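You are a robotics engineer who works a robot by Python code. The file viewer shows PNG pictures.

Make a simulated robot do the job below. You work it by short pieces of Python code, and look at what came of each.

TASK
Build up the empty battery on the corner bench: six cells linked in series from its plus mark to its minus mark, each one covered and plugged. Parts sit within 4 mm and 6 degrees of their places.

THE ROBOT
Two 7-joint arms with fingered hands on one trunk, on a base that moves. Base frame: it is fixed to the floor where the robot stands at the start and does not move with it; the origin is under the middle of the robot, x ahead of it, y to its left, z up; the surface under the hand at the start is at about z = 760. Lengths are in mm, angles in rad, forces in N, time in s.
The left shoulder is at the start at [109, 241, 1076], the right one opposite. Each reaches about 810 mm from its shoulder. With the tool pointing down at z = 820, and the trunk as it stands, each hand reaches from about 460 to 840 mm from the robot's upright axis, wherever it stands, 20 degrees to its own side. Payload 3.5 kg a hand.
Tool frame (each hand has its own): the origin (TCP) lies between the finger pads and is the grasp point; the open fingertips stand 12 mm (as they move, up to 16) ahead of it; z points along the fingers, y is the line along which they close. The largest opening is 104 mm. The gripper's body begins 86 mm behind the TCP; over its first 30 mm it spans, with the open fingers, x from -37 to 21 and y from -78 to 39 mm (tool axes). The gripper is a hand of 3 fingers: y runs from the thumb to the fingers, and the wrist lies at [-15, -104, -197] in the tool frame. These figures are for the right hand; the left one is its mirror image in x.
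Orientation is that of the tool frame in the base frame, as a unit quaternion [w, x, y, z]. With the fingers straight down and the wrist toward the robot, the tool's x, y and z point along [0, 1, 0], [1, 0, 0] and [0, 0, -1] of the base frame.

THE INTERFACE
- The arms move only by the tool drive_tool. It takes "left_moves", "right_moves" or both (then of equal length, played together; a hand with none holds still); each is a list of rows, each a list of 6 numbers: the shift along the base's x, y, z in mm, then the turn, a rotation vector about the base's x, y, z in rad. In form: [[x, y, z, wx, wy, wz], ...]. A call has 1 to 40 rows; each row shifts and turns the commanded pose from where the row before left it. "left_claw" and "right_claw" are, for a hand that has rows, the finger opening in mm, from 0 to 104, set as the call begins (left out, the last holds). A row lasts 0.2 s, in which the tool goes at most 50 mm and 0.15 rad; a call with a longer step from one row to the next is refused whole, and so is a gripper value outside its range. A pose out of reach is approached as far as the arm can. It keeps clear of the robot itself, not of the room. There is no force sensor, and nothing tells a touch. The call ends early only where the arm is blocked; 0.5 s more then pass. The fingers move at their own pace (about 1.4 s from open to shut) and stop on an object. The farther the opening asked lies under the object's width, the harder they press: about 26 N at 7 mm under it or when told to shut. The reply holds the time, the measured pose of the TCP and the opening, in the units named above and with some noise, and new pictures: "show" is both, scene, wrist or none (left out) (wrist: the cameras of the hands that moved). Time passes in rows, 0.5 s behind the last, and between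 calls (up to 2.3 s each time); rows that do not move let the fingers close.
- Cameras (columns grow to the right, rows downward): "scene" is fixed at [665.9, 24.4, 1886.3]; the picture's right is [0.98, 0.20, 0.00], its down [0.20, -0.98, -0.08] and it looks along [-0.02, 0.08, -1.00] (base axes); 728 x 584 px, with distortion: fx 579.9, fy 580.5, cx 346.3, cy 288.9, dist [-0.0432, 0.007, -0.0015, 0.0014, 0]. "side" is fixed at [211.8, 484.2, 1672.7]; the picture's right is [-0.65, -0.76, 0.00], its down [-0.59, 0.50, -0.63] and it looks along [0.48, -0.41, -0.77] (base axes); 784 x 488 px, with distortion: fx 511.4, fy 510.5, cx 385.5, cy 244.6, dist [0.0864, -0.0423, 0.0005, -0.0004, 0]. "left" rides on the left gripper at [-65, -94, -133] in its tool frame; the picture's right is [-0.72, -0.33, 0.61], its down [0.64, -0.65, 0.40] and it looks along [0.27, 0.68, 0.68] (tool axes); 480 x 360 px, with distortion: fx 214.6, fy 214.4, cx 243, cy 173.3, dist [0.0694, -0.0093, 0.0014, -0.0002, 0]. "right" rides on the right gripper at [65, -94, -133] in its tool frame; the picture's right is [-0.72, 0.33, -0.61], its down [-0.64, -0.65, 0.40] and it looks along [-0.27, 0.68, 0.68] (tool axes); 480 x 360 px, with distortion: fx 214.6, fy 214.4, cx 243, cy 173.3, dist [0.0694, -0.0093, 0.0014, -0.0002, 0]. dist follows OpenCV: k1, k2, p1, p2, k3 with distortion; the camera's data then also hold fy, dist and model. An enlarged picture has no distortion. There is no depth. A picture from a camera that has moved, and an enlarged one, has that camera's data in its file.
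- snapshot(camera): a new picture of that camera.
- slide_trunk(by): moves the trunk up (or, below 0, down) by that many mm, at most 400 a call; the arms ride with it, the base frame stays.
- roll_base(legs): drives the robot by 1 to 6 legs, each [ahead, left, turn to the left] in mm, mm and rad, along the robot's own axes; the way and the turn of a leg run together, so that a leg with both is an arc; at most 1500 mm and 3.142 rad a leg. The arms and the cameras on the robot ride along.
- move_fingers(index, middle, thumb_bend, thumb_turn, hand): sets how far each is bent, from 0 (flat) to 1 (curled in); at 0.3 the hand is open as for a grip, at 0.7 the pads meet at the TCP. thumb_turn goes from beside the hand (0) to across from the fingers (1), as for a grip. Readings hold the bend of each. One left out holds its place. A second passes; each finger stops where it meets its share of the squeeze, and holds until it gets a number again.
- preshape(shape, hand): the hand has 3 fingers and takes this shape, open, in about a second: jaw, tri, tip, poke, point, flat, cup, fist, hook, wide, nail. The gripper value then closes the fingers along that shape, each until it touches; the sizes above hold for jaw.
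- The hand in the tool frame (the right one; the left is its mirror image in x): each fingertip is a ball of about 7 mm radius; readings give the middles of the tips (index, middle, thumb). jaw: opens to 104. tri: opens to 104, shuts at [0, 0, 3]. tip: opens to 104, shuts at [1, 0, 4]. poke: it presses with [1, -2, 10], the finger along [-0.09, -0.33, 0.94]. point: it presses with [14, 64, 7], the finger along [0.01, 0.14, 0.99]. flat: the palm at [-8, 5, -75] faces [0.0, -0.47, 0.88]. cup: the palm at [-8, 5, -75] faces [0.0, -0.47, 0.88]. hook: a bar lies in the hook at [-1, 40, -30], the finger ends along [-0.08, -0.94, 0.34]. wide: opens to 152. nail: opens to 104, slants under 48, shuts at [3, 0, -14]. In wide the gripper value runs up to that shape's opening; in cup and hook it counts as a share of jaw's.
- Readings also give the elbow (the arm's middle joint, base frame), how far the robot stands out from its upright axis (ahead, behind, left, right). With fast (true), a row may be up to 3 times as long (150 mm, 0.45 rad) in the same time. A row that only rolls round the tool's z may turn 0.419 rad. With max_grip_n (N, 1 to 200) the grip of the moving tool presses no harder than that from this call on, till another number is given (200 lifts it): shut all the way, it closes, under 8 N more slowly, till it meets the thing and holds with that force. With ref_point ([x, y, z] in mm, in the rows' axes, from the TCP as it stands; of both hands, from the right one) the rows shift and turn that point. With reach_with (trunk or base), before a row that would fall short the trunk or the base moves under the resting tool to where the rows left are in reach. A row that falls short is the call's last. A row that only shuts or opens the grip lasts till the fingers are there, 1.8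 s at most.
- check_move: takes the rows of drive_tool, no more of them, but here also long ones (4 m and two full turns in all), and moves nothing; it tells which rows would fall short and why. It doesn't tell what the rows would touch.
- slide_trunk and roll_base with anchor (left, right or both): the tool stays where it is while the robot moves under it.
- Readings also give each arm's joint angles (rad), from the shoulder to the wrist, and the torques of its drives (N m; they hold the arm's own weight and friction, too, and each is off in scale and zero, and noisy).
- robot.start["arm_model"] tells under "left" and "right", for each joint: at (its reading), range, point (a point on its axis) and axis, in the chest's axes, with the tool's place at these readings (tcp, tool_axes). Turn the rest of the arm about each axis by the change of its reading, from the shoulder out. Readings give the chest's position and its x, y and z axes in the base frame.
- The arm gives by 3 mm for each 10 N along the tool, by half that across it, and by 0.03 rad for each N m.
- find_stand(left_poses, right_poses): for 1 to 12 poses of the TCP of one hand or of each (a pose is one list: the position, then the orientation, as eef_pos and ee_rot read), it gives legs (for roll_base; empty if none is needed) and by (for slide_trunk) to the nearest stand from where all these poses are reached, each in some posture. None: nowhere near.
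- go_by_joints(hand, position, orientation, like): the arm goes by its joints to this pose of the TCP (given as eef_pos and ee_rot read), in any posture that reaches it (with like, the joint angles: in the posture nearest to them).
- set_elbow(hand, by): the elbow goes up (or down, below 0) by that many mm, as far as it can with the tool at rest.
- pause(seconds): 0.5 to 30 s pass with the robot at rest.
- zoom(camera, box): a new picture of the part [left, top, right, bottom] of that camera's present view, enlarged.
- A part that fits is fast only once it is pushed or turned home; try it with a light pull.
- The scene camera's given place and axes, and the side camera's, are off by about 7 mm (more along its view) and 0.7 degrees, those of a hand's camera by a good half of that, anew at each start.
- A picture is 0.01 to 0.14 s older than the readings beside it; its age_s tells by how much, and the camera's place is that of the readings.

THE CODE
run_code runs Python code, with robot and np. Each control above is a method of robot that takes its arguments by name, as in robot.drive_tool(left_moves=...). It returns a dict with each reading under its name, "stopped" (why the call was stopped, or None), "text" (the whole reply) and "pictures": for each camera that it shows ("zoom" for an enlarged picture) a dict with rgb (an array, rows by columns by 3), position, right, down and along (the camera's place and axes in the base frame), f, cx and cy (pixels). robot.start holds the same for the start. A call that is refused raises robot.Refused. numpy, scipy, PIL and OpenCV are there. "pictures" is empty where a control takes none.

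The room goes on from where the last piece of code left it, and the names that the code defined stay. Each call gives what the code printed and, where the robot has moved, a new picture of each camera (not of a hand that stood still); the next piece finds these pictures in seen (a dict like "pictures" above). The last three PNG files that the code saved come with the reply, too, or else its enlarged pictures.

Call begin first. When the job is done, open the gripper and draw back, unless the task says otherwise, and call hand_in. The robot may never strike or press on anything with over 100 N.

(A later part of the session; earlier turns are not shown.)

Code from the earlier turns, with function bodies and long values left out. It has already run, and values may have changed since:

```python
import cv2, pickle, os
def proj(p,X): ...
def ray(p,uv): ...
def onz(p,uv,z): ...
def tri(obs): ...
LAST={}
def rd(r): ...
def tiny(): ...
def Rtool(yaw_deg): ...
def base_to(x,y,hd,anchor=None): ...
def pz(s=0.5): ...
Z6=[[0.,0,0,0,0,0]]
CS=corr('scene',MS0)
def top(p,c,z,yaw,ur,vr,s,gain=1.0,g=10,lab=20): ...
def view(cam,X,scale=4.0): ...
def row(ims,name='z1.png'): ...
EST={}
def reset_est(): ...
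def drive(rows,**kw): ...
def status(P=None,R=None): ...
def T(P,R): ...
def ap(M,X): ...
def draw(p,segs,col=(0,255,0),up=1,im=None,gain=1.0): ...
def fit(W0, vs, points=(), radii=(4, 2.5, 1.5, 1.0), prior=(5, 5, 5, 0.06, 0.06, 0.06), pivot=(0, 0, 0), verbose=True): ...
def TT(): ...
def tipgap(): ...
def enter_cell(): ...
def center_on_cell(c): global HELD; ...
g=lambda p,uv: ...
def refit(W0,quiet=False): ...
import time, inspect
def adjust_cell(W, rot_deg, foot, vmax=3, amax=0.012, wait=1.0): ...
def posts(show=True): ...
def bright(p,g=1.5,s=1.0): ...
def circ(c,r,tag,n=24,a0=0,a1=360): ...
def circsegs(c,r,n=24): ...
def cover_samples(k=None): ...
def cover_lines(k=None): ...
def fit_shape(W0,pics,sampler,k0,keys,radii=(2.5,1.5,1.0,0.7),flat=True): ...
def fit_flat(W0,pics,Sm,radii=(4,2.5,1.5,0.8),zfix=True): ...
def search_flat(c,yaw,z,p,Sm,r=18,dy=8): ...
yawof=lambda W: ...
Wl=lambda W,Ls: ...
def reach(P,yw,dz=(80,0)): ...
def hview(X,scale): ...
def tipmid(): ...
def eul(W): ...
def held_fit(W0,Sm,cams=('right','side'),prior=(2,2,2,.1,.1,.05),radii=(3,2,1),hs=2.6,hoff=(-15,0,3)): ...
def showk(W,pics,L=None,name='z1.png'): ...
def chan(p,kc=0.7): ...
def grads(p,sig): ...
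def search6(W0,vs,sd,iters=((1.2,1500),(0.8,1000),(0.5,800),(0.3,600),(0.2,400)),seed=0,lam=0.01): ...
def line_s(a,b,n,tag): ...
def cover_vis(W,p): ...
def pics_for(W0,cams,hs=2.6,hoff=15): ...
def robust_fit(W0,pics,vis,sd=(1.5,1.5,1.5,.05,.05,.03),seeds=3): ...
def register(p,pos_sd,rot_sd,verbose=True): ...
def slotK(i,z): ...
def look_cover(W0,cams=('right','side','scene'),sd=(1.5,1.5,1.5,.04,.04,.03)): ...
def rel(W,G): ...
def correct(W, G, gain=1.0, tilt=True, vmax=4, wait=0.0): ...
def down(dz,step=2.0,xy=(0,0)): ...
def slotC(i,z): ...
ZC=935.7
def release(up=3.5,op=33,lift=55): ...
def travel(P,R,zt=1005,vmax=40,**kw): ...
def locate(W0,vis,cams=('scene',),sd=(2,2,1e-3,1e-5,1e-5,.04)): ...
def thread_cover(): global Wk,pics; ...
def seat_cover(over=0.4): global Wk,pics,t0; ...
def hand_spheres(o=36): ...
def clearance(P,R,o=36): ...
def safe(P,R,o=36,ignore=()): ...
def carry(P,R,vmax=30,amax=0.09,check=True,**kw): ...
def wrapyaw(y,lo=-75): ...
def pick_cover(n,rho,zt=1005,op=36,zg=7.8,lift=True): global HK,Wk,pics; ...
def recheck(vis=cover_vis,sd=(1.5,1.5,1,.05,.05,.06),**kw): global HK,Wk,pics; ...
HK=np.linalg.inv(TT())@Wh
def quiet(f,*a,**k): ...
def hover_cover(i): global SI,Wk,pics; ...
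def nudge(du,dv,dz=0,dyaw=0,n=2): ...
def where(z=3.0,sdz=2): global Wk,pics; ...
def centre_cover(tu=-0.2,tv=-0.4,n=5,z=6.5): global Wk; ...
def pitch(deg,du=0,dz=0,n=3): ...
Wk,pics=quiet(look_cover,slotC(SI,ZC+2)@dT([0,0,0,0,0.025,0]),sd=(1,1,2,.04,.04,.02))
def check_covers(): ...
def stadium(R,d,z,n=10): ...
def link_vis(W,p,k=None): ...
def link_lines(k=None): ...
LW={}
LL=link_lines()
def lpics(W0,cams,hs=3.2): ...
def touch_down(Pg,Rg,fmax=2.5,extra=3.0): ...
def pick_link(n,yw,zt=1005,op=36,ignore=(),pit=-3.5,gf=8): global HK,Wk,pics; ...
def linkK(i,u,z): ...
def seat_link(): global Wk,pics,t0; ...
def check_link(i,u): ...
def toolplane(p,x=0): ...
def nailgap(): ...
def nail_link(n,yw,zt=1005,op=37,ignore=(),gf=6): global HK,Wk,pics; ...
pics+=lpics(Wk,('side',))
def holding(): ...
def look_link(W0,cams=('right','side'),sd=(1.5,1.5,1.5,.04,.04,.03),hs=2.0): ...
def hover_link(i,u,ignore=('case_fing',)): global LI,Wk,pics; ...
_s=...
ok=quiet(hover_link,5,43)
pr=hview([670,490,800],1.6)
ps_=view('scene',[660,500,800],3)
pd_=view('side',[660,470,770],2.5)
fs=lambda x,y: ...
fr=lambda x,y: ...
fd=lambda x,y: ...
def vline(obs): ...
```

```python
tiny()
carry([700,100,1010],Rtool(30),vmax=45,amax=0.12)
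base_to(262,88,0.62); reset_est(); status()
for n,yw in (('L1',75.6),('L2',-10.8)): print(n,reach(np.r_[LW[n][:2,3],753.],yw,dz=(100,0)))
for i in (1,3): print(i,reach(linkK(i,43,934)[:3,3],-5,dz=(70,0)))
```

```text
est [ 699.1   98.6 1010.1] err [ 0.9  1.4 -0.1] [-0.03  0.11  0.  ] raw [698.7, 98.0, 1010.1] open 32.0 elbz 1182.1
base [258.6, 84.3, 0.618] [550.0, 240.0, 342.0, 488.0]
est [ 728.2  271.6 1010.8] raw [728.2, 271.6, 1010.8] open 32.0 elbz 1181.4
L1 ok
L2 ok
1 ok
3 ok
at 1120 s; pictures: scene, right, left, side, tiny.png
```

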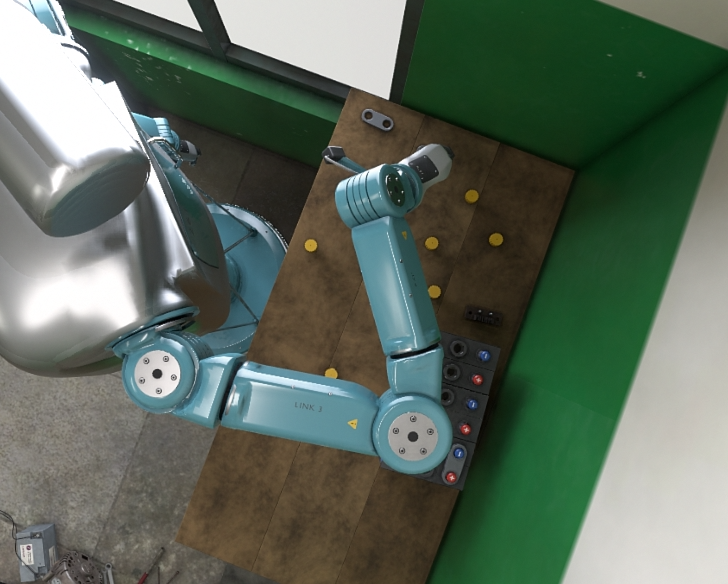

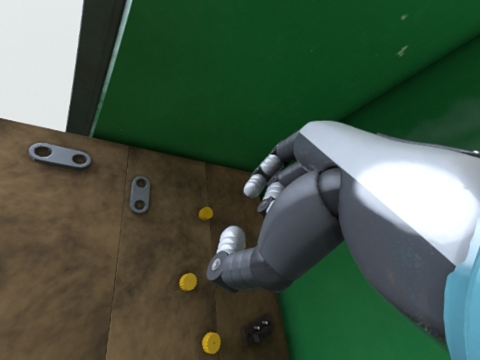

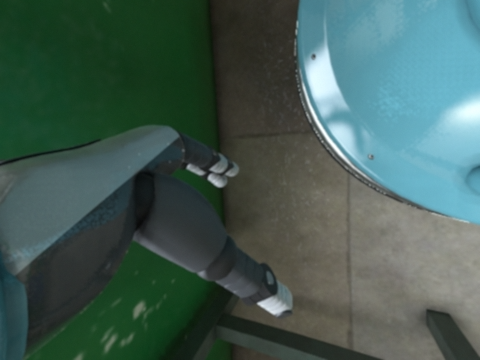

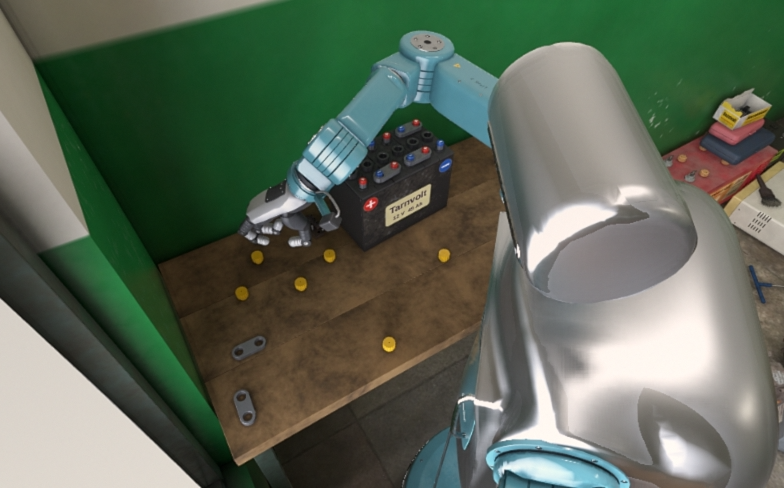

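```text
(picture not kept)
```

```python
tiny()
carry([730,300,900],Rtool(-10.8),right_claw=37,max_grip_n=200); carry([737,348,815],Rtool(-10.8),vmax=20)
Xc=ap(TT(),[68,-100,-140]); pk=view('scene',Xc,4); print(Xc,LAST['right_elbow'])
row([top(pk,(660,460),Xc[2],0,(-70,70),(-70,70),5,gain=1.3,g=10,lab=20)])
```

```text
est [728.6 299.8 900.1] err [ 1.4  0.2 -0.1] [ 0.12 -0.01  0.05] raw [728.1, 299.7, 900.1] open 36.8 elbz 1160.9
est [737.5 348.  815.9] err [-0.5  0.  -0.9] [0.17 0.04 0.05] raw [737.7, 348.0, 816.3] open 36.8 elbz 1111.8
[651.97 434.03 955.58] [702.9, 102.8, 1111.8]
at 1126 s; pictures: scene, right, side, tiny.png, z1.png
```

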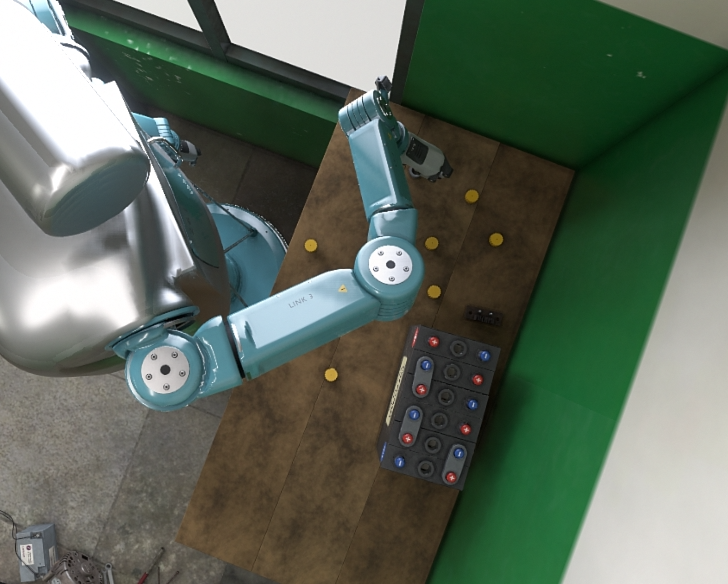

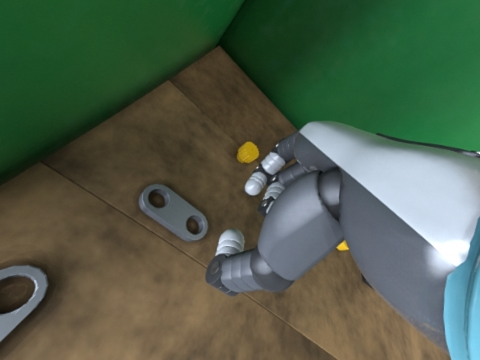

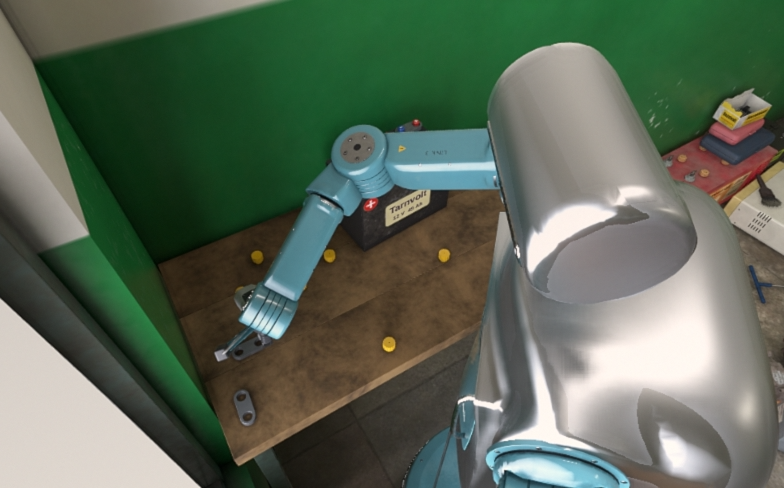

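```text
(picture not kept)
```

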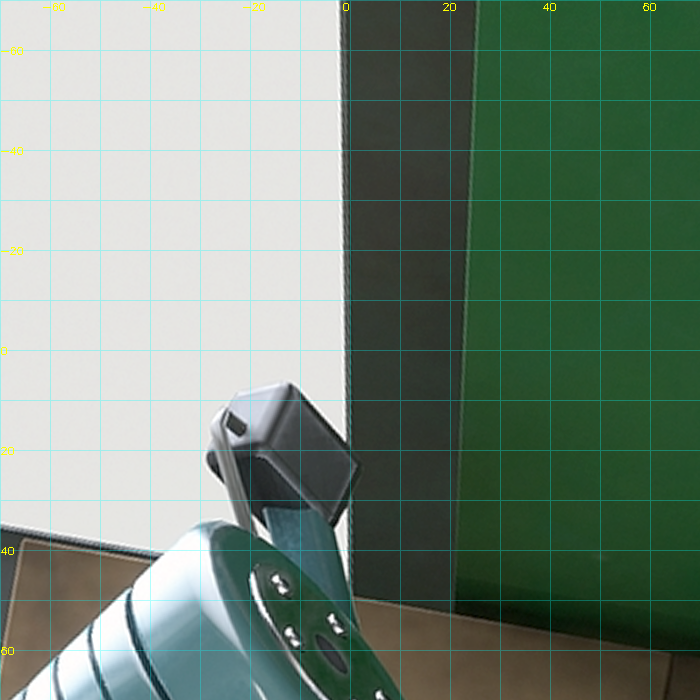

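```python
tiny()
quiet(nail_link,'L2',-10.8,zt=815,ignore=('left_body',))
carry(EST['P']+[0,-70,25],EST['R'],vmax=25); holding()
ok=quiet(hover_link,3,43); showk(Wk,pics,LL); print(ok,LAST['right_fingertips'],LAST['right_elbow'])
if ok: print(quiet(seat_link))
```

```text
hand cam [0.85] [-0.34  0.28 -0.  ] 0.28
  z 754.1 [-0.5  0.3  0.1]
  z 753.8 [-1.  -1.5  1.1]
  z 753.8 [-0.5 -1.2  0.9]
  z 752.6 [-0.8  0.8 -1.3]
  z 752.2 [-2.8 -1.7 -0.6]
  z 751.9 [-1.9 -0.2 -2.6]
  z 752.4 [-0.9  0.7 -5.3]
[[0.6, 25.3, -14.2], [-8.9, -4.1, -47.1], [1.0, -27.3, -14.5]]
gap 37.6 [[2.8, 17.6, -14.2], [-8.8, -4.6, -51.6], [1.6, -20.0, -15.7]] [740.2, 376.6, 753.7]
held [0.59] [ 0.51 -2.18  0.48] [   0.66    0.48 -100.93] tips [[0.9, 21.1, -3.3], [10.8, -0.5, 40.8], [-0.5, -18.5, -1.4]]
est [741.4 305.2 795. ] err [0.3 0.1 0.1] [0. 0. 0.] raw [741.3, 305.1, 795.0] open 22.6 elbz 1086.8
held [0.65] [-0.13  0.12  0.61] [ -0.03  -1.19 -94.76] tips [[1.0, 20.9, -2.7], [11.6, -0.7, 41.1], [0.3, -18.2, -2.4]]
 sc [0.71, 0.72]
(array([ 0.45, -0.03, 23.27]), array([ 0.62, -0.31, -0.27]))
 sc [0.64, 0.78]
(array([ 0.  ,  0.81, 19.15]), array([ 0.17, -0.38, -0.49]))
 sc [0.65, 0.8]
(array([ 0.3 , -0.52, 19.78]), array([-0.29,  0.  ,  0.15]))
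True [[1.5, 18.9, -14.4], [-8.8, -3.0, -58.2], [1.7, -20.2, -14.3]] [625.1, -316.5, 1161.1]
 sc [0.65, 0.64]
[ 0.33 -0.53 11.44] [0.98 0.46 0.03] [ 1.9  1.3 -2.8]
 sc [0.54, 0.6]
[0.6  0.05 4.09] [ 1.   -0.01  0.11] [ 1.   0.8 -2.1]
 sc [0.48, 0.58]
[ 0.23  0.08 -0.37] [2.2  0.85 0.19] [ 1.5  0.6 -6. ]
False
at 1150 s; pictures: scene, right, side, tiny.png, z1.png
```

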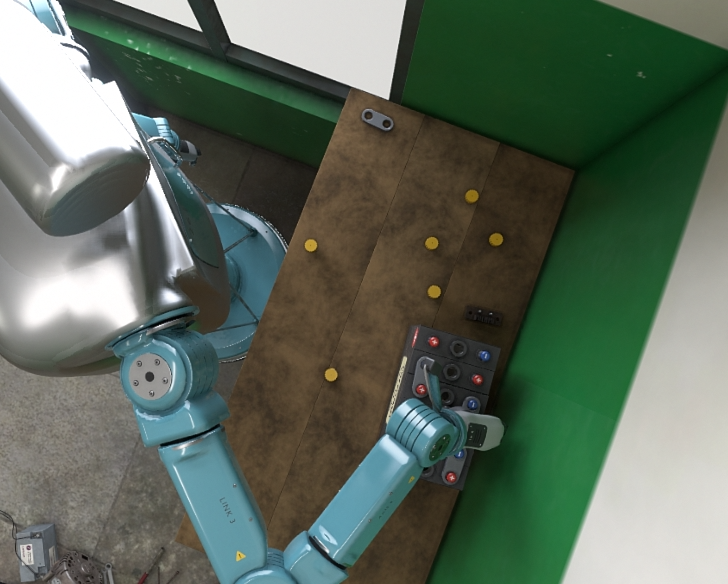

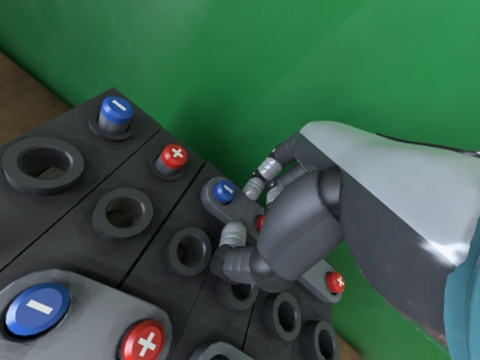

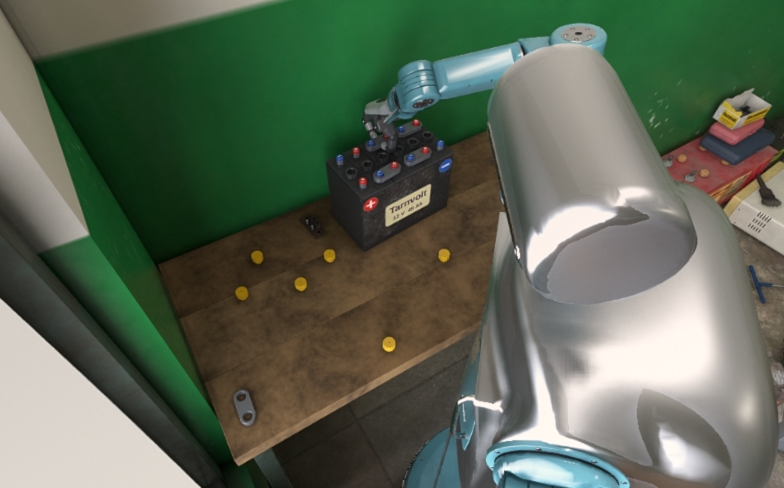

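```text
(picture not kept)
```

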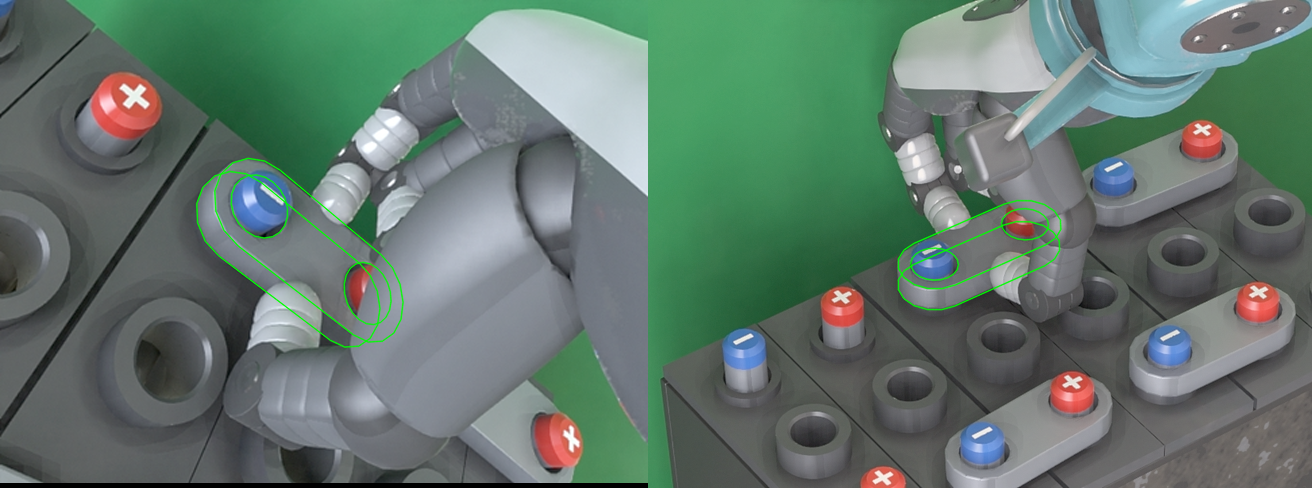

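```python
tiny()
release(up=3,op=32,lift=70)
carry([720,200,1005],Rtool(45),vmax=45,amax=0.12,right_claw=37,max_grip_n=200); carry([640,370,900],Rtool(75.6),vmax=40,amax=0.12); carry([639,416,813],Rtool(75.6),vmax=20)
pk=view('scene',EST['P']+[0,20,60],5); print(LAST['right_elbow'])
row([top(pk,(660,460),EST['P'][2]+90,0,(-70,70),(-70,70),5,gain=1.3,g=10,lab=20)])
```

```text
est [ 720.1  196.5 1005.7] err [-0.1  3.5 -0.7] [ 0.15  0.06 -0.08] raw [720.1, 196.5, 1005.7] open 36.1 elbz 1229.0
est [640.1 373.  899.3] err [-0.1 -3.   0.7] [-0.13 -0.1   0.08] raw [640.1, 373.0, 899.3] open 36.1 elbz 1183.8
est [638.4 416.4 813.7] err [ 0.6 -0.4 -0.7] [-0.09 -0.07  0.06] raw [638.1, 416.6, 814.0] open 36.1 elbz 1121.9
[722.7, 75.2, 1121.9]
at 1161 s; pictures: scene, right, side, tiny.png, z1.png
```

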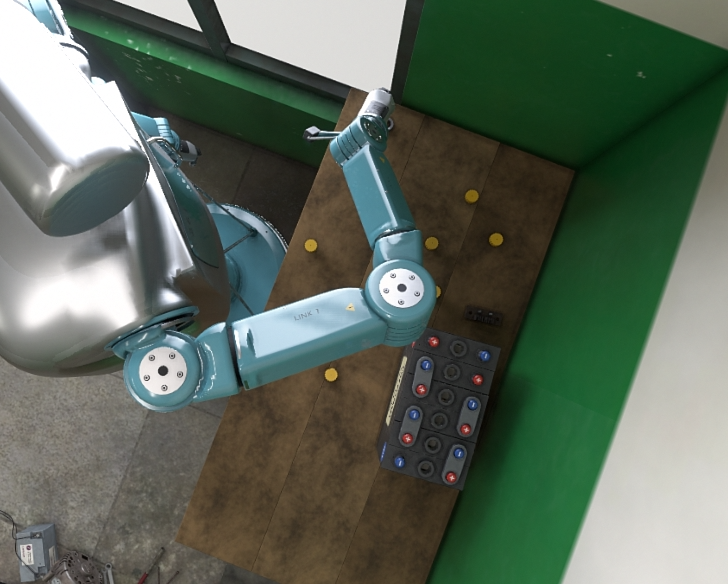

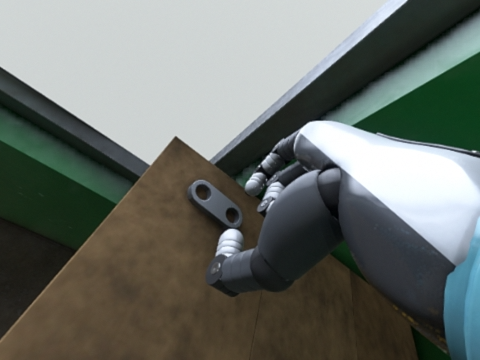

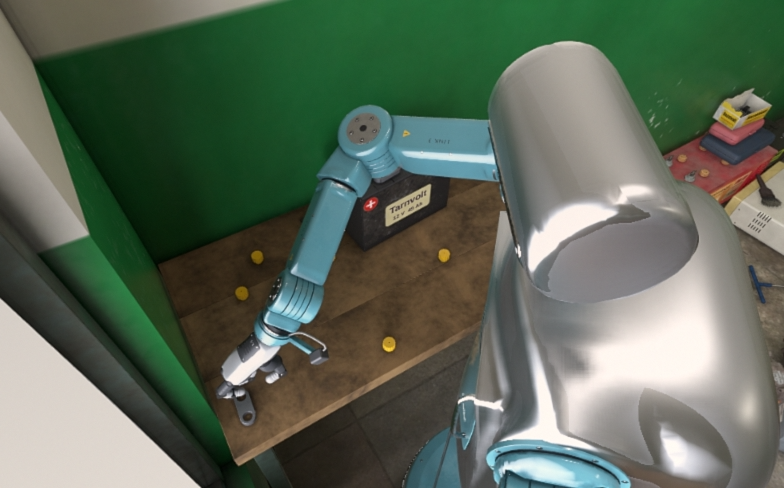

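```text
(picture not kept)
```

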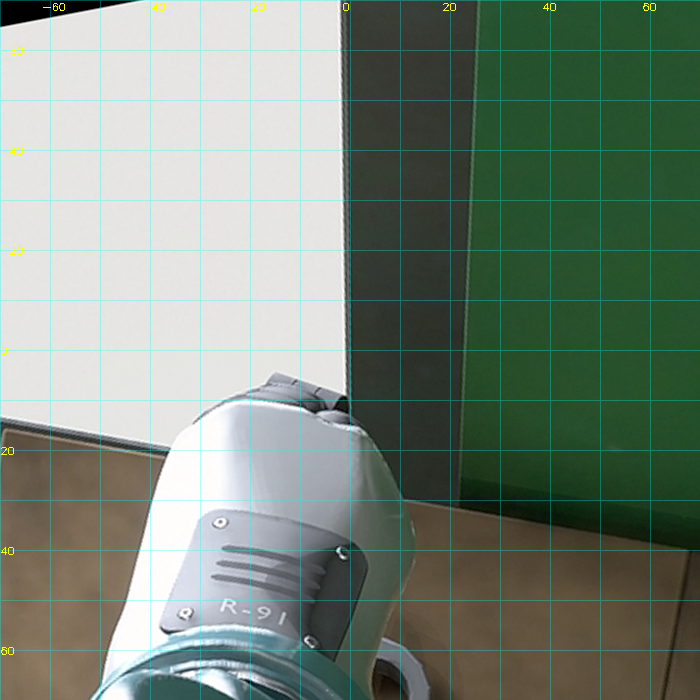

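```python
tiny()
quiet(nail_link,'L1',75.6,zt=813,ignore=('left_body','left_fing')); print(LAST['right_elbow'])
carry(EST['P']+[-10,-90,25],EST['R'],vmax=25); holding()
carry([700,250,900],Rtool(35),vmax=35); holding()
ok=quiet(hover_link,1,43); showk(Wk,pics,LL); print(ok,LAST['right_fingertips'],LAST['right_elbow'])
if ok: print(quiet(seat_link))
```

```text
hand cam [0.8] [ 1.03 -0.18 -0.  ] 0.32
  z 753.4 [ 0.2  1.4 -1.2]
  z 753.4 [-0.3 -0.6  0.6]
  z 753.4 [ 0.1  0.6 -2.7]
  z 752.5 [-1.1  0.6 -2.9]
  z 752.4 [-0.2  0.7 -3.8]
[[1.7, 25.1, -13.9], [-9.2, -3.8, -47.6], [1.9, -25.8, -14.6]]
gap 37.8 [[1.9, 18.0, -14.2], [-9.3, -3.9, -52.2], [2.3, -19.8, -15.4]] [647.6, 446.0, 752.3]
held [0.6] [-0.98 -0.46  2.56] [  1.15   0.09 -12.78] tips [[-1.5, 18.4, -2.6], [10.1, -2.3, 42.7], [-1.3, -19.1, 0.3]]
[702.5, 99.0, 1095.5]
est [638.4 355.6 796.2] err [-0.9 -0.2 -1.4] [-0.08  0.01  0.  ] raw [638.7, 355.7, 796.7] open 22.2 elbz 1107.1
est [699.4 248.4 900.2] err [ 0.6  1.6 -0.2] [-0.04 -0.07  0.02] raw [699.2, 247.7, 900.3] open 22.2 elbz 1153.7
held [0.66] [ 0.47 -1.08 -1.2 ] [ -1.44  -1.19 -97.4 ] tips [[-1.2, 19.5, -3.4], [11.3, -2.2, 41.3], [-0.7, -18.0, -1.4]]
 sc [0.63, 0.58]
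(array([-0.56, -0.13, 23.7 ]), array([ 0.46, -0.16, -0.36]))
 sc [0.58, 0.6]
(array([ 0.49, -0.04, 18.92]), array([0.15, 0.18, 0.1 ]))
True [[3.6, 17.7, -13.1], [-8.6, -3.4, -58.1], [2.3, -19.8, -15.4]] [687.8, -262.9, 1173.5]
 sc [0.57, 0.52]
[ 0.15  0.1  11.94] [ 2.09  0.95 -0.51] [ 0.9  0.8 -1.3]
 sc [0.58, 0.5]
[0.56 0.85 3.74] [ 2.16 -0.23 -0.81] [ 0.   0.  -0.7]
 sc [0.56, 0.5]
[ 0.7   1.32 -1.  ] [ 2.02  0.7  -0.26] [ 1.9  1.9 -4.2]
False
at 1185 s; pictures: scene, right, side, tiny.png, z1.png
```

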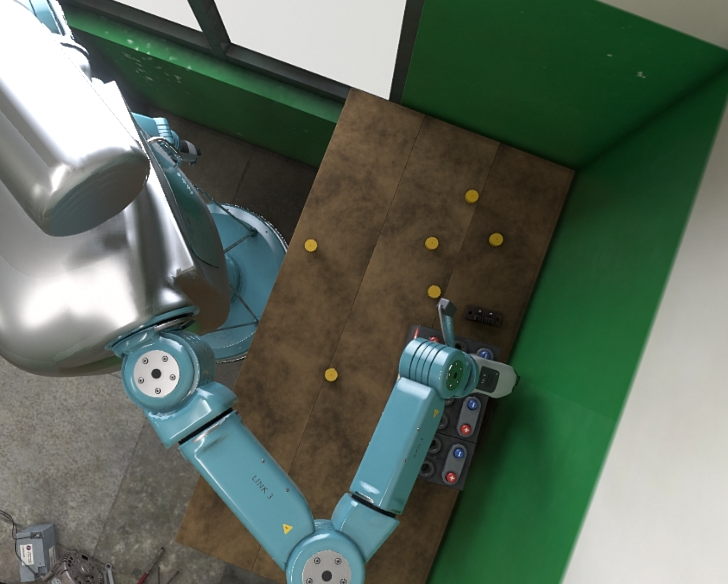

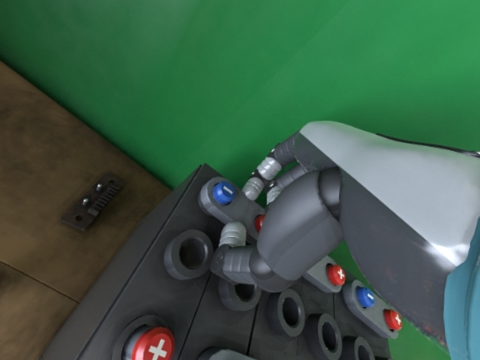

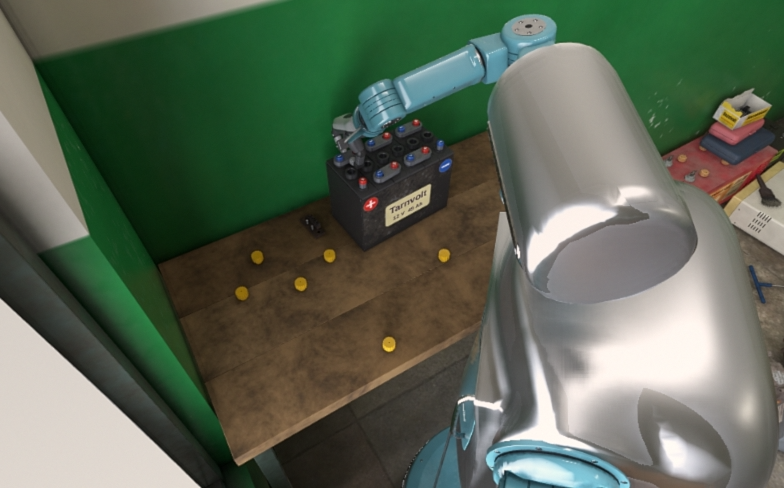

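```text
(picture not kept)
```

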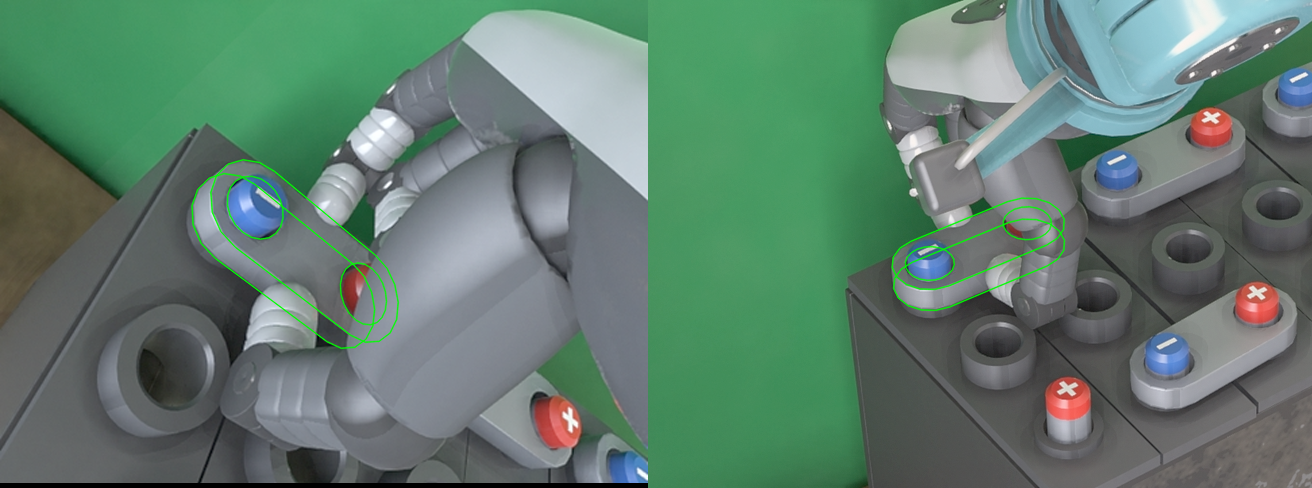

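```python
tiny()
release(up=3,op=32,lift=70)
carry([740,180,1010],Rtool(30),vmax=45,amax=0.12)
base_to(197,47,0.354); reset_est(); status()
rd(robot.preshape(shape='tri',hand='right')); drive(Z6,right_claw=36,max_grip_n=200)
carry([620,60,1010],Rtool(-10)); 
_=posts()
for i,u in ((1,43),(2,-43),(3,43),(4,-43),(5,43)): check_link(i,u)
carry([690,130,1010],Rtool(10)); carry([740,140,800],Rtool(10))
q1=hview([794,220,772],6); q2=hview([854,326,772],6); q3=view('side',[562,180,772],10); q4=view('scene',[562,180,784],10)
row([q1,q2,q3['rgb'][:,200:-200],q4['rgb'][50:-50,150:-150]])
```

```text
est [ 738.8  179.4 1009.7] err [1.2 0.6 0.3] [0.23 0.23 0.11] raw [738.2, 179.1, 1009.5] open 32.7 elbz 1206.7
base [197.7, 50.3, 0.354] [508.0, 240.0, 341.0, 540.0]
est [ 683.5   12.7 1010.4] raw [683.5, 12.7, 1010.4] open 32.7 elbz 1210.6
est [ 620.    60.1 1011.1] err [ 0.  -0.1 -1.1] [0.01 0.11 0.09] raw [620.0, 60.2, 1011.6] open 36.8 elbz 1262.9
1 ['+ [-0.06 -0.06]', '- [-0.1   0.59]']
2 ['- [-1.64  0.27]', '+ [-1.66  0.33]']
3 ['+ [0.95 0.39]', '- [ 0.9  -0.25]']
4 ['- [ 0.38 -1.62]', '+ [ 0.33 -1.59]']
5 ['+ [ 0.19 -0.92]', '- [ 0.12 -1.17]']
6 ['- [-1.61 -0.98]', '+ [-1.69 -1.09]']
 sc [0.76, 0.77]
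link 1 43 [ 0.73  0.75 -0.45] [ 2.11 -0.48 -1.06] vs case [ 0.29 -0.16 -0.45] [ 2.11 -0.48 -3.29]
 sc [0.8, 0.72]
link 2 -43 [-0.01 -0.93 -0.4 ] [ 2.   -0.36  0.29] vs case [-0.28 -1.27 -0.4 ] [ 2.   -0.36  4.  ]
 sc [0.74, 0.79]
link 3 43 [ 0.08  0.63 -0.23] [1.55 0.01 0.07] vs case [ 1.01  1.25 -0.23] [ 1.55  0.01 -0.71]
 sc [0.76, 0.81]
link 4 -43 [-0.    0.13 -0.11] [ 1.51 -0.24 -0.86] vs case [ 1.26  0.42 -0.11] [ 1.51 -0.24 -1.15]
 sc [0.77, 0.82]
link 5 43 [-0.05 -0.52 -0.19] [ 1.99 -0.43 -1.03] vs case [ 1.06 -1.3  -0.19] [ 1.99 -0.43 -3.63]
est [ 690.5  130.6 1010.1] err [-0.5 -0.6 -0.1] [ 0.17 -0.04  0.02] raw [690.8, 130.9, 1010.1] open 36.8 elbz 1253.8
est [739.2 139.7 800.5] err [ 0.8  0.3 -0.5] [-0.1  -0.12  0.02] raw [738.9, 139.6, 800.8] open 36.8 elbz 1132.8
at 1204 s; pictures: scene, right, left, side, tiny.png, z1.png
```

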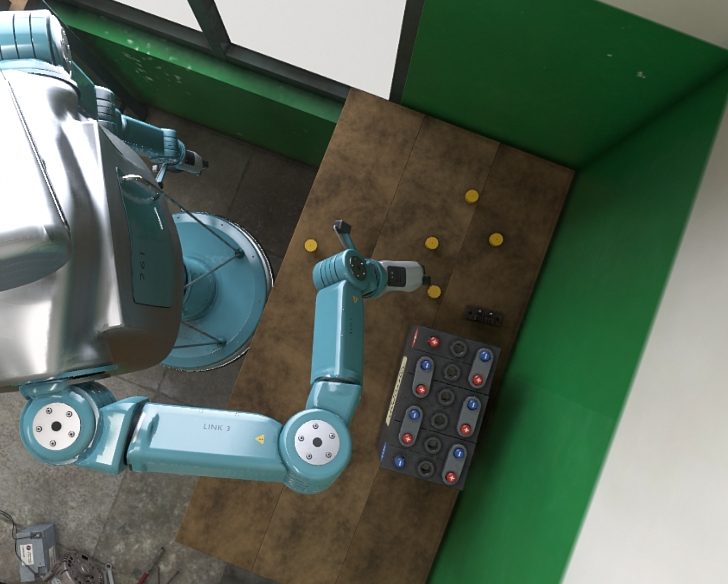

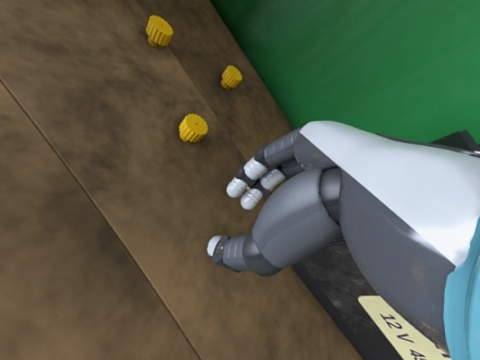

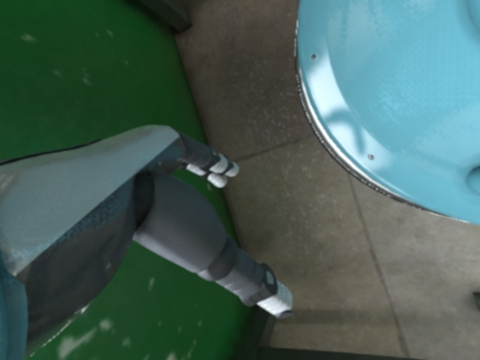

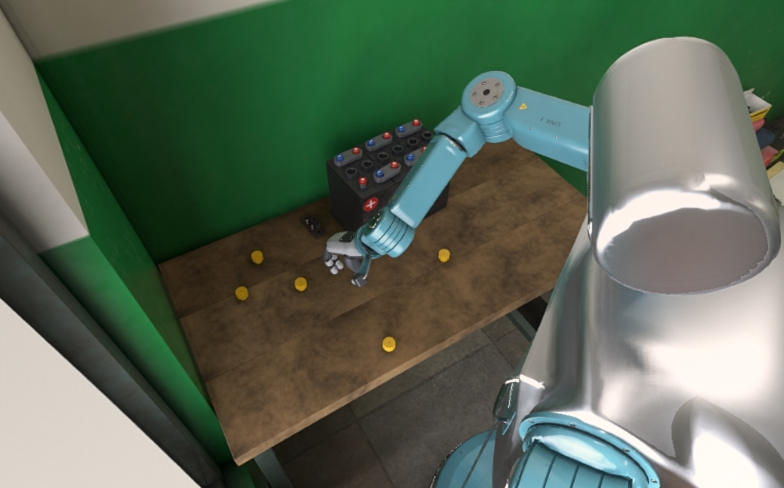

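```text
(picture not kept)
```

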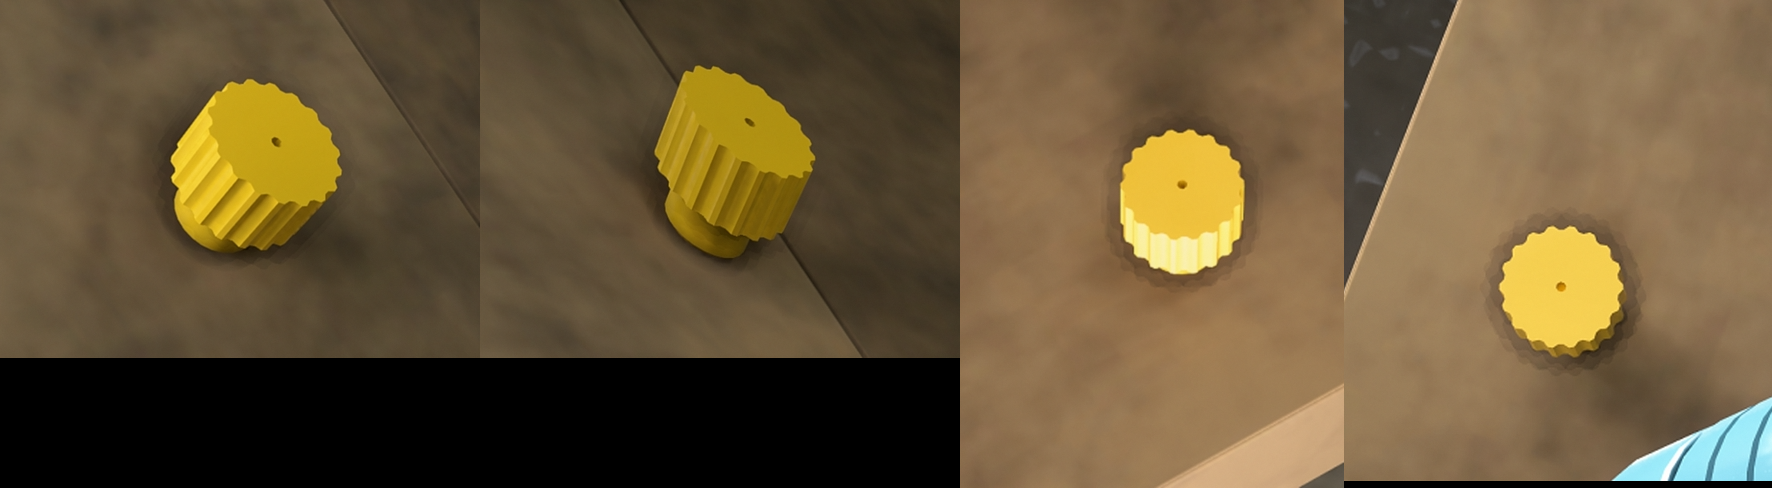

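```python
tiny()
def ymask(p):
    im=np.asarray(p['rgb']).astype(np.float32); R,G,B=im[...,0],im[...,1],im[...,2]
    return np.clip((np.minimum(R,G)-B)/(np.maximum(R,G)+8),0,1),im
def ychan(p):
    y,im=ymask(p); g=170*np.clip((y-0.22)/0.3,0,1)+0.5*255*(im.mean(2)/255)**(1/1.4)
    p['g']=cv2.GaussianBlur(g.astype(np.float32),(0,0),1.0); p['g2']={}; return p
def vent(p,X,rmm=5):
    y,im=ymask(p); uv=proj(p,X)[0]; sc=p['f']/np.linalg.norm(np.asarray(X)-p['position']); g=im[...,:2].mean(2)
    a=cv2.GaussianBlur(g,(0,0),0.45*sc); k=int(3.6*sc)|1; ker=cv2.getStructuringElement(cv2.MORPH_ELLIPSE,(k,k)); b=cv2.morphologyEx(a,cv2.MORPH_CLOSE,ker)
    yy=cv2.erode((cv2.morphologyEx((y>0.35).astype(np.uint8),cv2.MORPH_CLOSE,ker)),ker)>0
    gy,gx=np.mgrid[:g.shape[0],:g.shape[1]]; d=(b-a)/(b+5)*yy*(np.hypot(gx-uv[0],gy-uv[1])<rmm*sc)
    j=np.unravel_index(d.argmax(),d.shape)
    if d[j]<0.08: return None
    w=np.clip(d-0.4*d[j],0,None)*(np.hypot(gx-j[1],gy-j[0])<2*sc); return np.array([(w*gx).sum(),(w*gy).sum()])/w.sum()
X=np.array([562,181,784.]); a=vent(q3,X,9); b=vent(q4,X,9); X5,e=tri([(q3,a),(q4,b)]); print(X5,e)
PP=dict(R=11.4,H=14.0,r=7.5,L=24.0)
def plug_vis(W,p,k=None,stem=True):
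    k=k or PP; c=ap(np.linalg.inv(W),p['position']); az=np.degrees(np.arctan2(c[1],c[0])); el=np.arctan2(c[2],np.hypot(c[0],c[1])); S=circ((0,0,0),k['R'],'top',28)
    if el<1.4:
        S+=circ((0,0,-k['H']),k['R'],'bot',12,az-85,az+85)
        for s in (-90,90):
            t=np.radians(az+s); x,y=(k['R']+0.2)*np.cos(t),(k['R']+0.2)*np.sin(t); S+=line_s((x,y,-1),(x,y,-k['H']+1),6,'sil')
        if stem and (k['L']-1.5-k['H'])/np.tan(el)>k['R']-k['r']+1: S+=circ((0,0,-k['L']+1.5),k['r'],'stem',10,az-55,az+55)
    return S
def plug_lines(k=None):
    k=k or PP; return np.array(circsegs((0,0,0),k['R'])+circsegs((0,0,-k['H']),k['R'])+circsegs((0,0,-k['L']+1.5),k['r'])+circsegs((0,0,-k['L']),k['r']-1.5)+circsegs((0,0,0),0.9,8))
ZPL=round(float(X5[2]),1); PW={}
for n,c in (('P1',(854.2,325.7)),('P2',(915.4,250.6)),('P3',(793.8,219.6)),('P4',(814.4,127.6)),('P5',X5[:2]),('P6',(649.6,-65.2))):
    X=np.r_[c,ZPL]; uv=vent(CS,X,4) if False else None
    u0=proj(CS,X)[0].astype(int); sub=dict(CS); sub['rgb']=np.asarray(CS['rgb'])[u0[1]-80:u0[1]+80,u0[0]-80:u0[0]+80]; sub['cx']=CS['cx']-(u0[0]-80); sub['cy']=CS['cy']-(u0[1]-80)
    PW[n]=onz(sub,vent(sub,X,4),ZPL)[0]; print(n,PW[n].round(2))
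PLL=plug_lines(); ims=[]
for q,n in ((q1,'P3'),(q2,'P1')):
    Xv=onz(q,vent(q,PW[n],6),ZPL)[0]; print(n,(Xv-PW[n]).round(2)); ims.append(draw(q,Wl(T(Xv,np.eye(3)),PLL),up=3,gain=1.3)[120:900,380:1120])
row(ims)
```

```text
[563.55 172.11 783.98] [0.39234338758012477, 0.39234338758010245]
P1 [854.28 325.84 784.  ]
P2 [915.52 250.89 784.  ]
P3 [793.71 219.99 784.  ]
P4 [814.93 128.04 784.  ]
P5 [563.86 171.44 784.  ]
P6 [649.66 -64.82 784.  ]
P3 [ 0.59 -0.64  0.  ]
P1 [ 1.12 -0.01  0.  ]
at 1204 s; pictures: tiny.png, z1.png
```

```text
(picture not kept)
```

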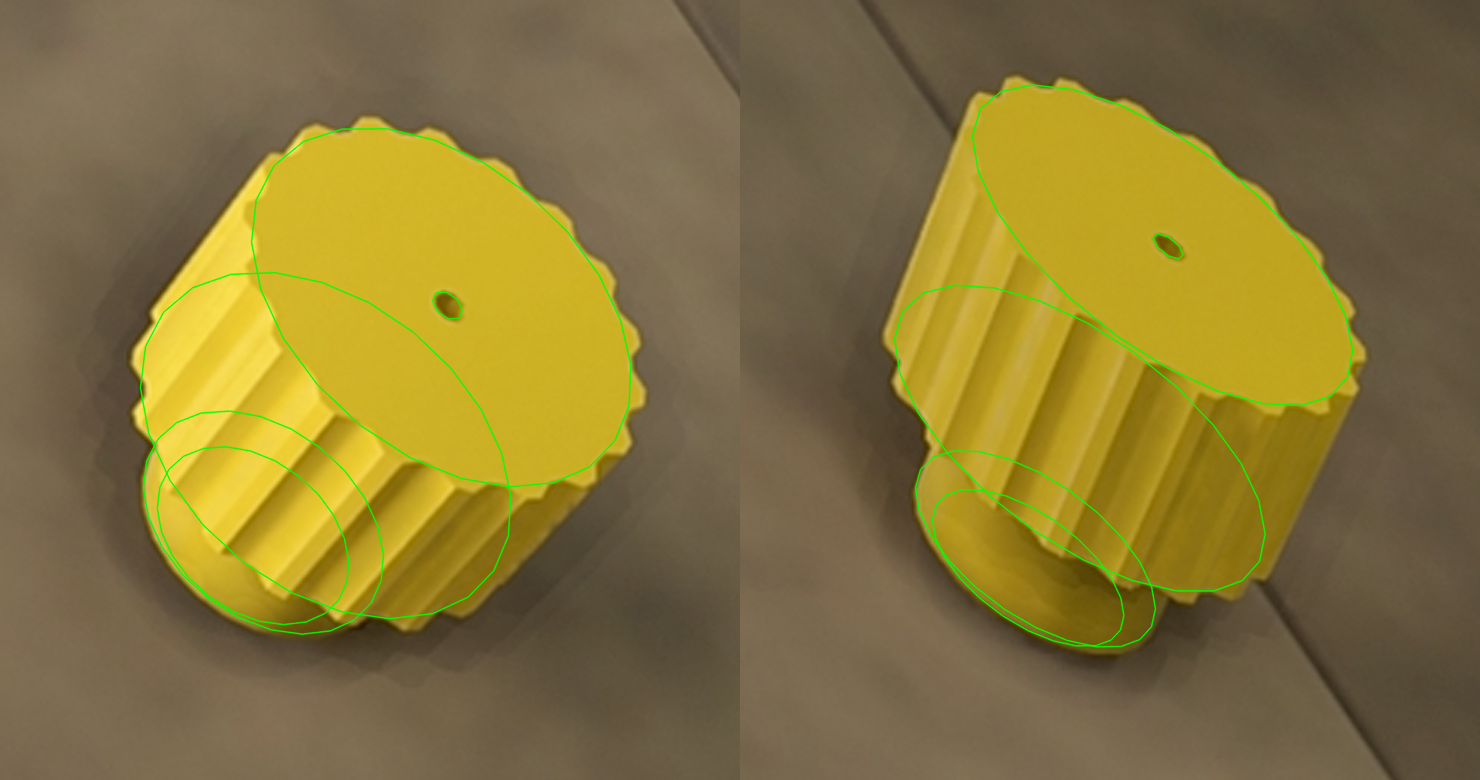

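```python
tiny()
PP.update(R=11.7,r=7.6); PLL=plug_lines(); ZPL=784.2; ZPS=ZC+11+14
def ppics(X,cams,hs=4.0,reg=False):
    pics=[]
    for c in cams:
        if c=='right':
            p=hview(X,hs)
            if reg:
                w=hview(X,1.5); w2=register(w,1.5,0.005,False); p=dict(p)
                for k in ('position','right','down','along'): p[k]=w2[k]
        else:
            p=view(c,X,6)
            if reg: p=register(p,0.7,1e-5,False)
        pics.append(ychan(p))
    return pics
def fit_plug(W0,pics,sd=(1.5,1.5,1.5,.05,.05,1e-5),stem=True):
    W,sc=robust_fit(W0,pics,lambda W,p:plug_vis(W,p,stem=stem),sd=sd,seeds=3); pts=[]
    for p in pics:
        uv=vent(p,W[:3,3],2.5)
        if uv is not None: pts.append((p,[0,0,0],uv,6))
    vs=[(p,plug_vis(W,p,stem=stem)) for p in pics]
    W=fit(W,vs,pts,radii=(1.2,1.0),verbose=False,prior=np.maximum(np.array(sd)*0.7,1e-4))
    return W,sc,len(pts)
tilt=lambda W:np.degrees(W[:2,2]).round(1)
def plug_held():
    global HK,Wk,pics
    if tipgap()<27: raise RuntimeError('lost plug')
    W0=TT()@HK; pics=ppics(ap(W0,[0,0,-10]),('right',)); Wk,sc,nv=fit_plug(W0,pics,sd=(1.5,1.5,1,.06,.06,1e-5)); HK=np.linalg.inv(TT())@Wk
    print('held',sc,nv,'top in tool',HK[:3,3].round(1),'tilt',tilt(Wk),LAST['right_fingertips'])
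    if sc[0]<0.25: showk(Wk,pics,PLL); raise RuntimeError('held fit')
def pick_plug(n,yw=25,zt=1005,op=31,gf=5):
    global HK,Wk,pics
    W0=T(np.r_[PW[n][:2],ZPL],np.eye(3)); Rg=Rtool(yw); Pg=W0[:3,3]-[0,0,6]-Rg@np.array([0,-0.2,3.5]); safe(Pg,Rg,op)
    travel(Pg+[0,0,min(55,zt-Pg[2])],Rg,zt=zt,right_claw=op,max_grip_n=200); carry(Pg+[0,0,20],Rg,vmax=12,check=False)
    def off():
        p=hview(W0[:3,3],4); uv=vent(p,W0[:3,3],4)
        return None if uv is None else onz(p,uv,ZPL)[0]-W0[:3,3]
    d=off(); print('hand cam',None if d is None else d.round(2))
    if d is None or np.abs(d).max()>3.5: raise RuntimeError('plug not where expected')
    Pg=Pg+0.5*d; carry(Pg+[0,0,8],Rg,vmax=5,check=False); carry(Pg,Rg,vmax=3,check=False)
    for j in range(2):
        d=off()
        if d is None: break
        e=(W0[:3,3]+0.8*d)-ap(TT(),[0,-0.2,0]); e[2]=0; print('  centre',e.round(2))
        if np.abs(e).max()<0.8: break
        drive([[float(x) for x in np.r_[e*0.35,0,0,0]]]*2)
    drive(Z6*2,right_claw=8,max_grip_n=gf); pz(0.6); print('gap',round(tipgap(),1))
    HK=np.linalg.inv(TT())@W0; drive([[0,0,4,0,0,0]]*2+[[0,0,7,0,0,0]]*2); plug_held()
carry(np.r_[EST['P'][:2],850],EST['R'])
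print(clearance(np.r_[PW['P4'][:2],781],Rtool(25),31),clearance(np.r_[PW['P4'][:2],781],Rtool(5),31))
quiet(pick_plug,'P4',10,zt=850); pics+=ppics(Wk[:3,3],('side',)); showk(Wk,pics,PLL)
```

```text
est [738.7 140.9 848.9] err [ 0.5 -1.2  1.1] [-0.07 -0.08  0.  ] raw [738.3, 141.8, 848.1] open 36.8 elbz 1161.1
{'case_fing': 31, 'back_fing': 126, 'left_fing': 286, 'case_body': 0, 'back_body': 133, 'left_body': 295} {'case_fing': 44, 'back_fing': 125, 'left_fing': 298, 'case_body': 25, 'back_body': 136, 'left_body': 257}
hand cam [-1.08 -0.37  0.  ]
  centre [ 0.16 -0.14  0.  ]
gap 32.4
held [0.58] 1 top in tool [ 0.6 -0.6 -4.1] tilt [ 1.  -1.9] [[9.4, 15.9, 4.1], [-9.4, 14.6, 4.0], [-0.5, -16.1, 2.6]]
at 1214 s; pictures: scene, right, side, tiny.png, z1.png
```

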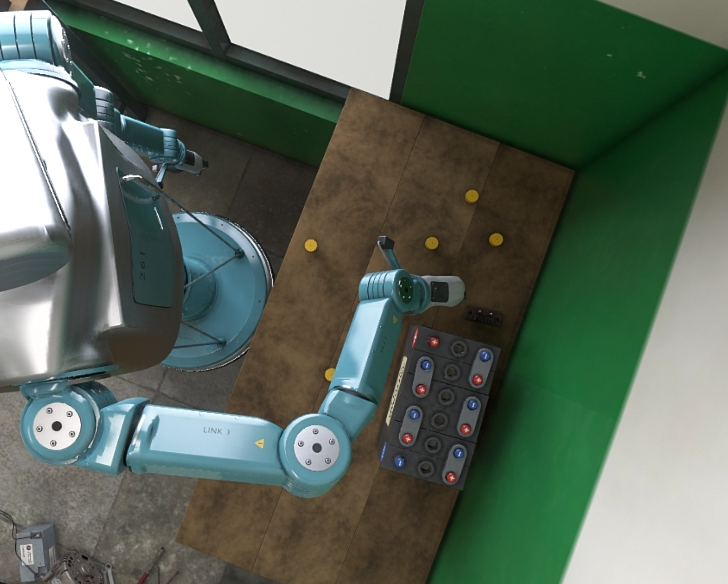

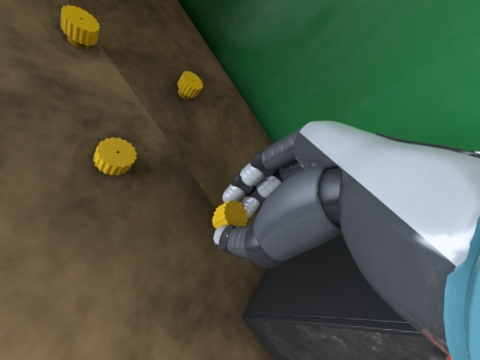

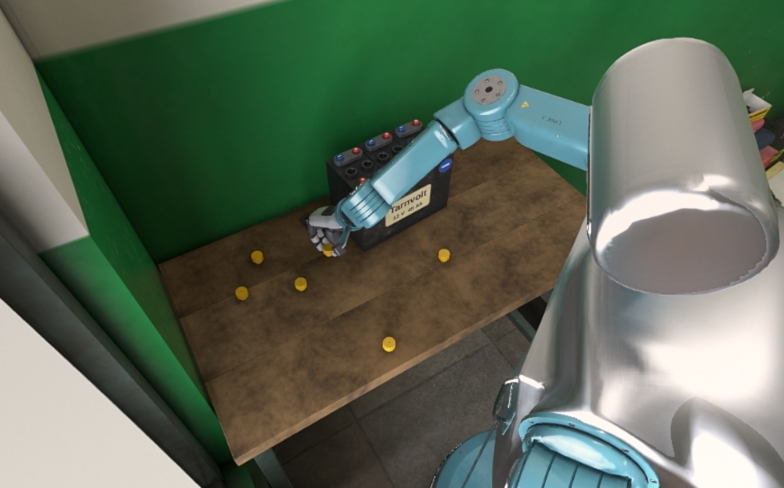

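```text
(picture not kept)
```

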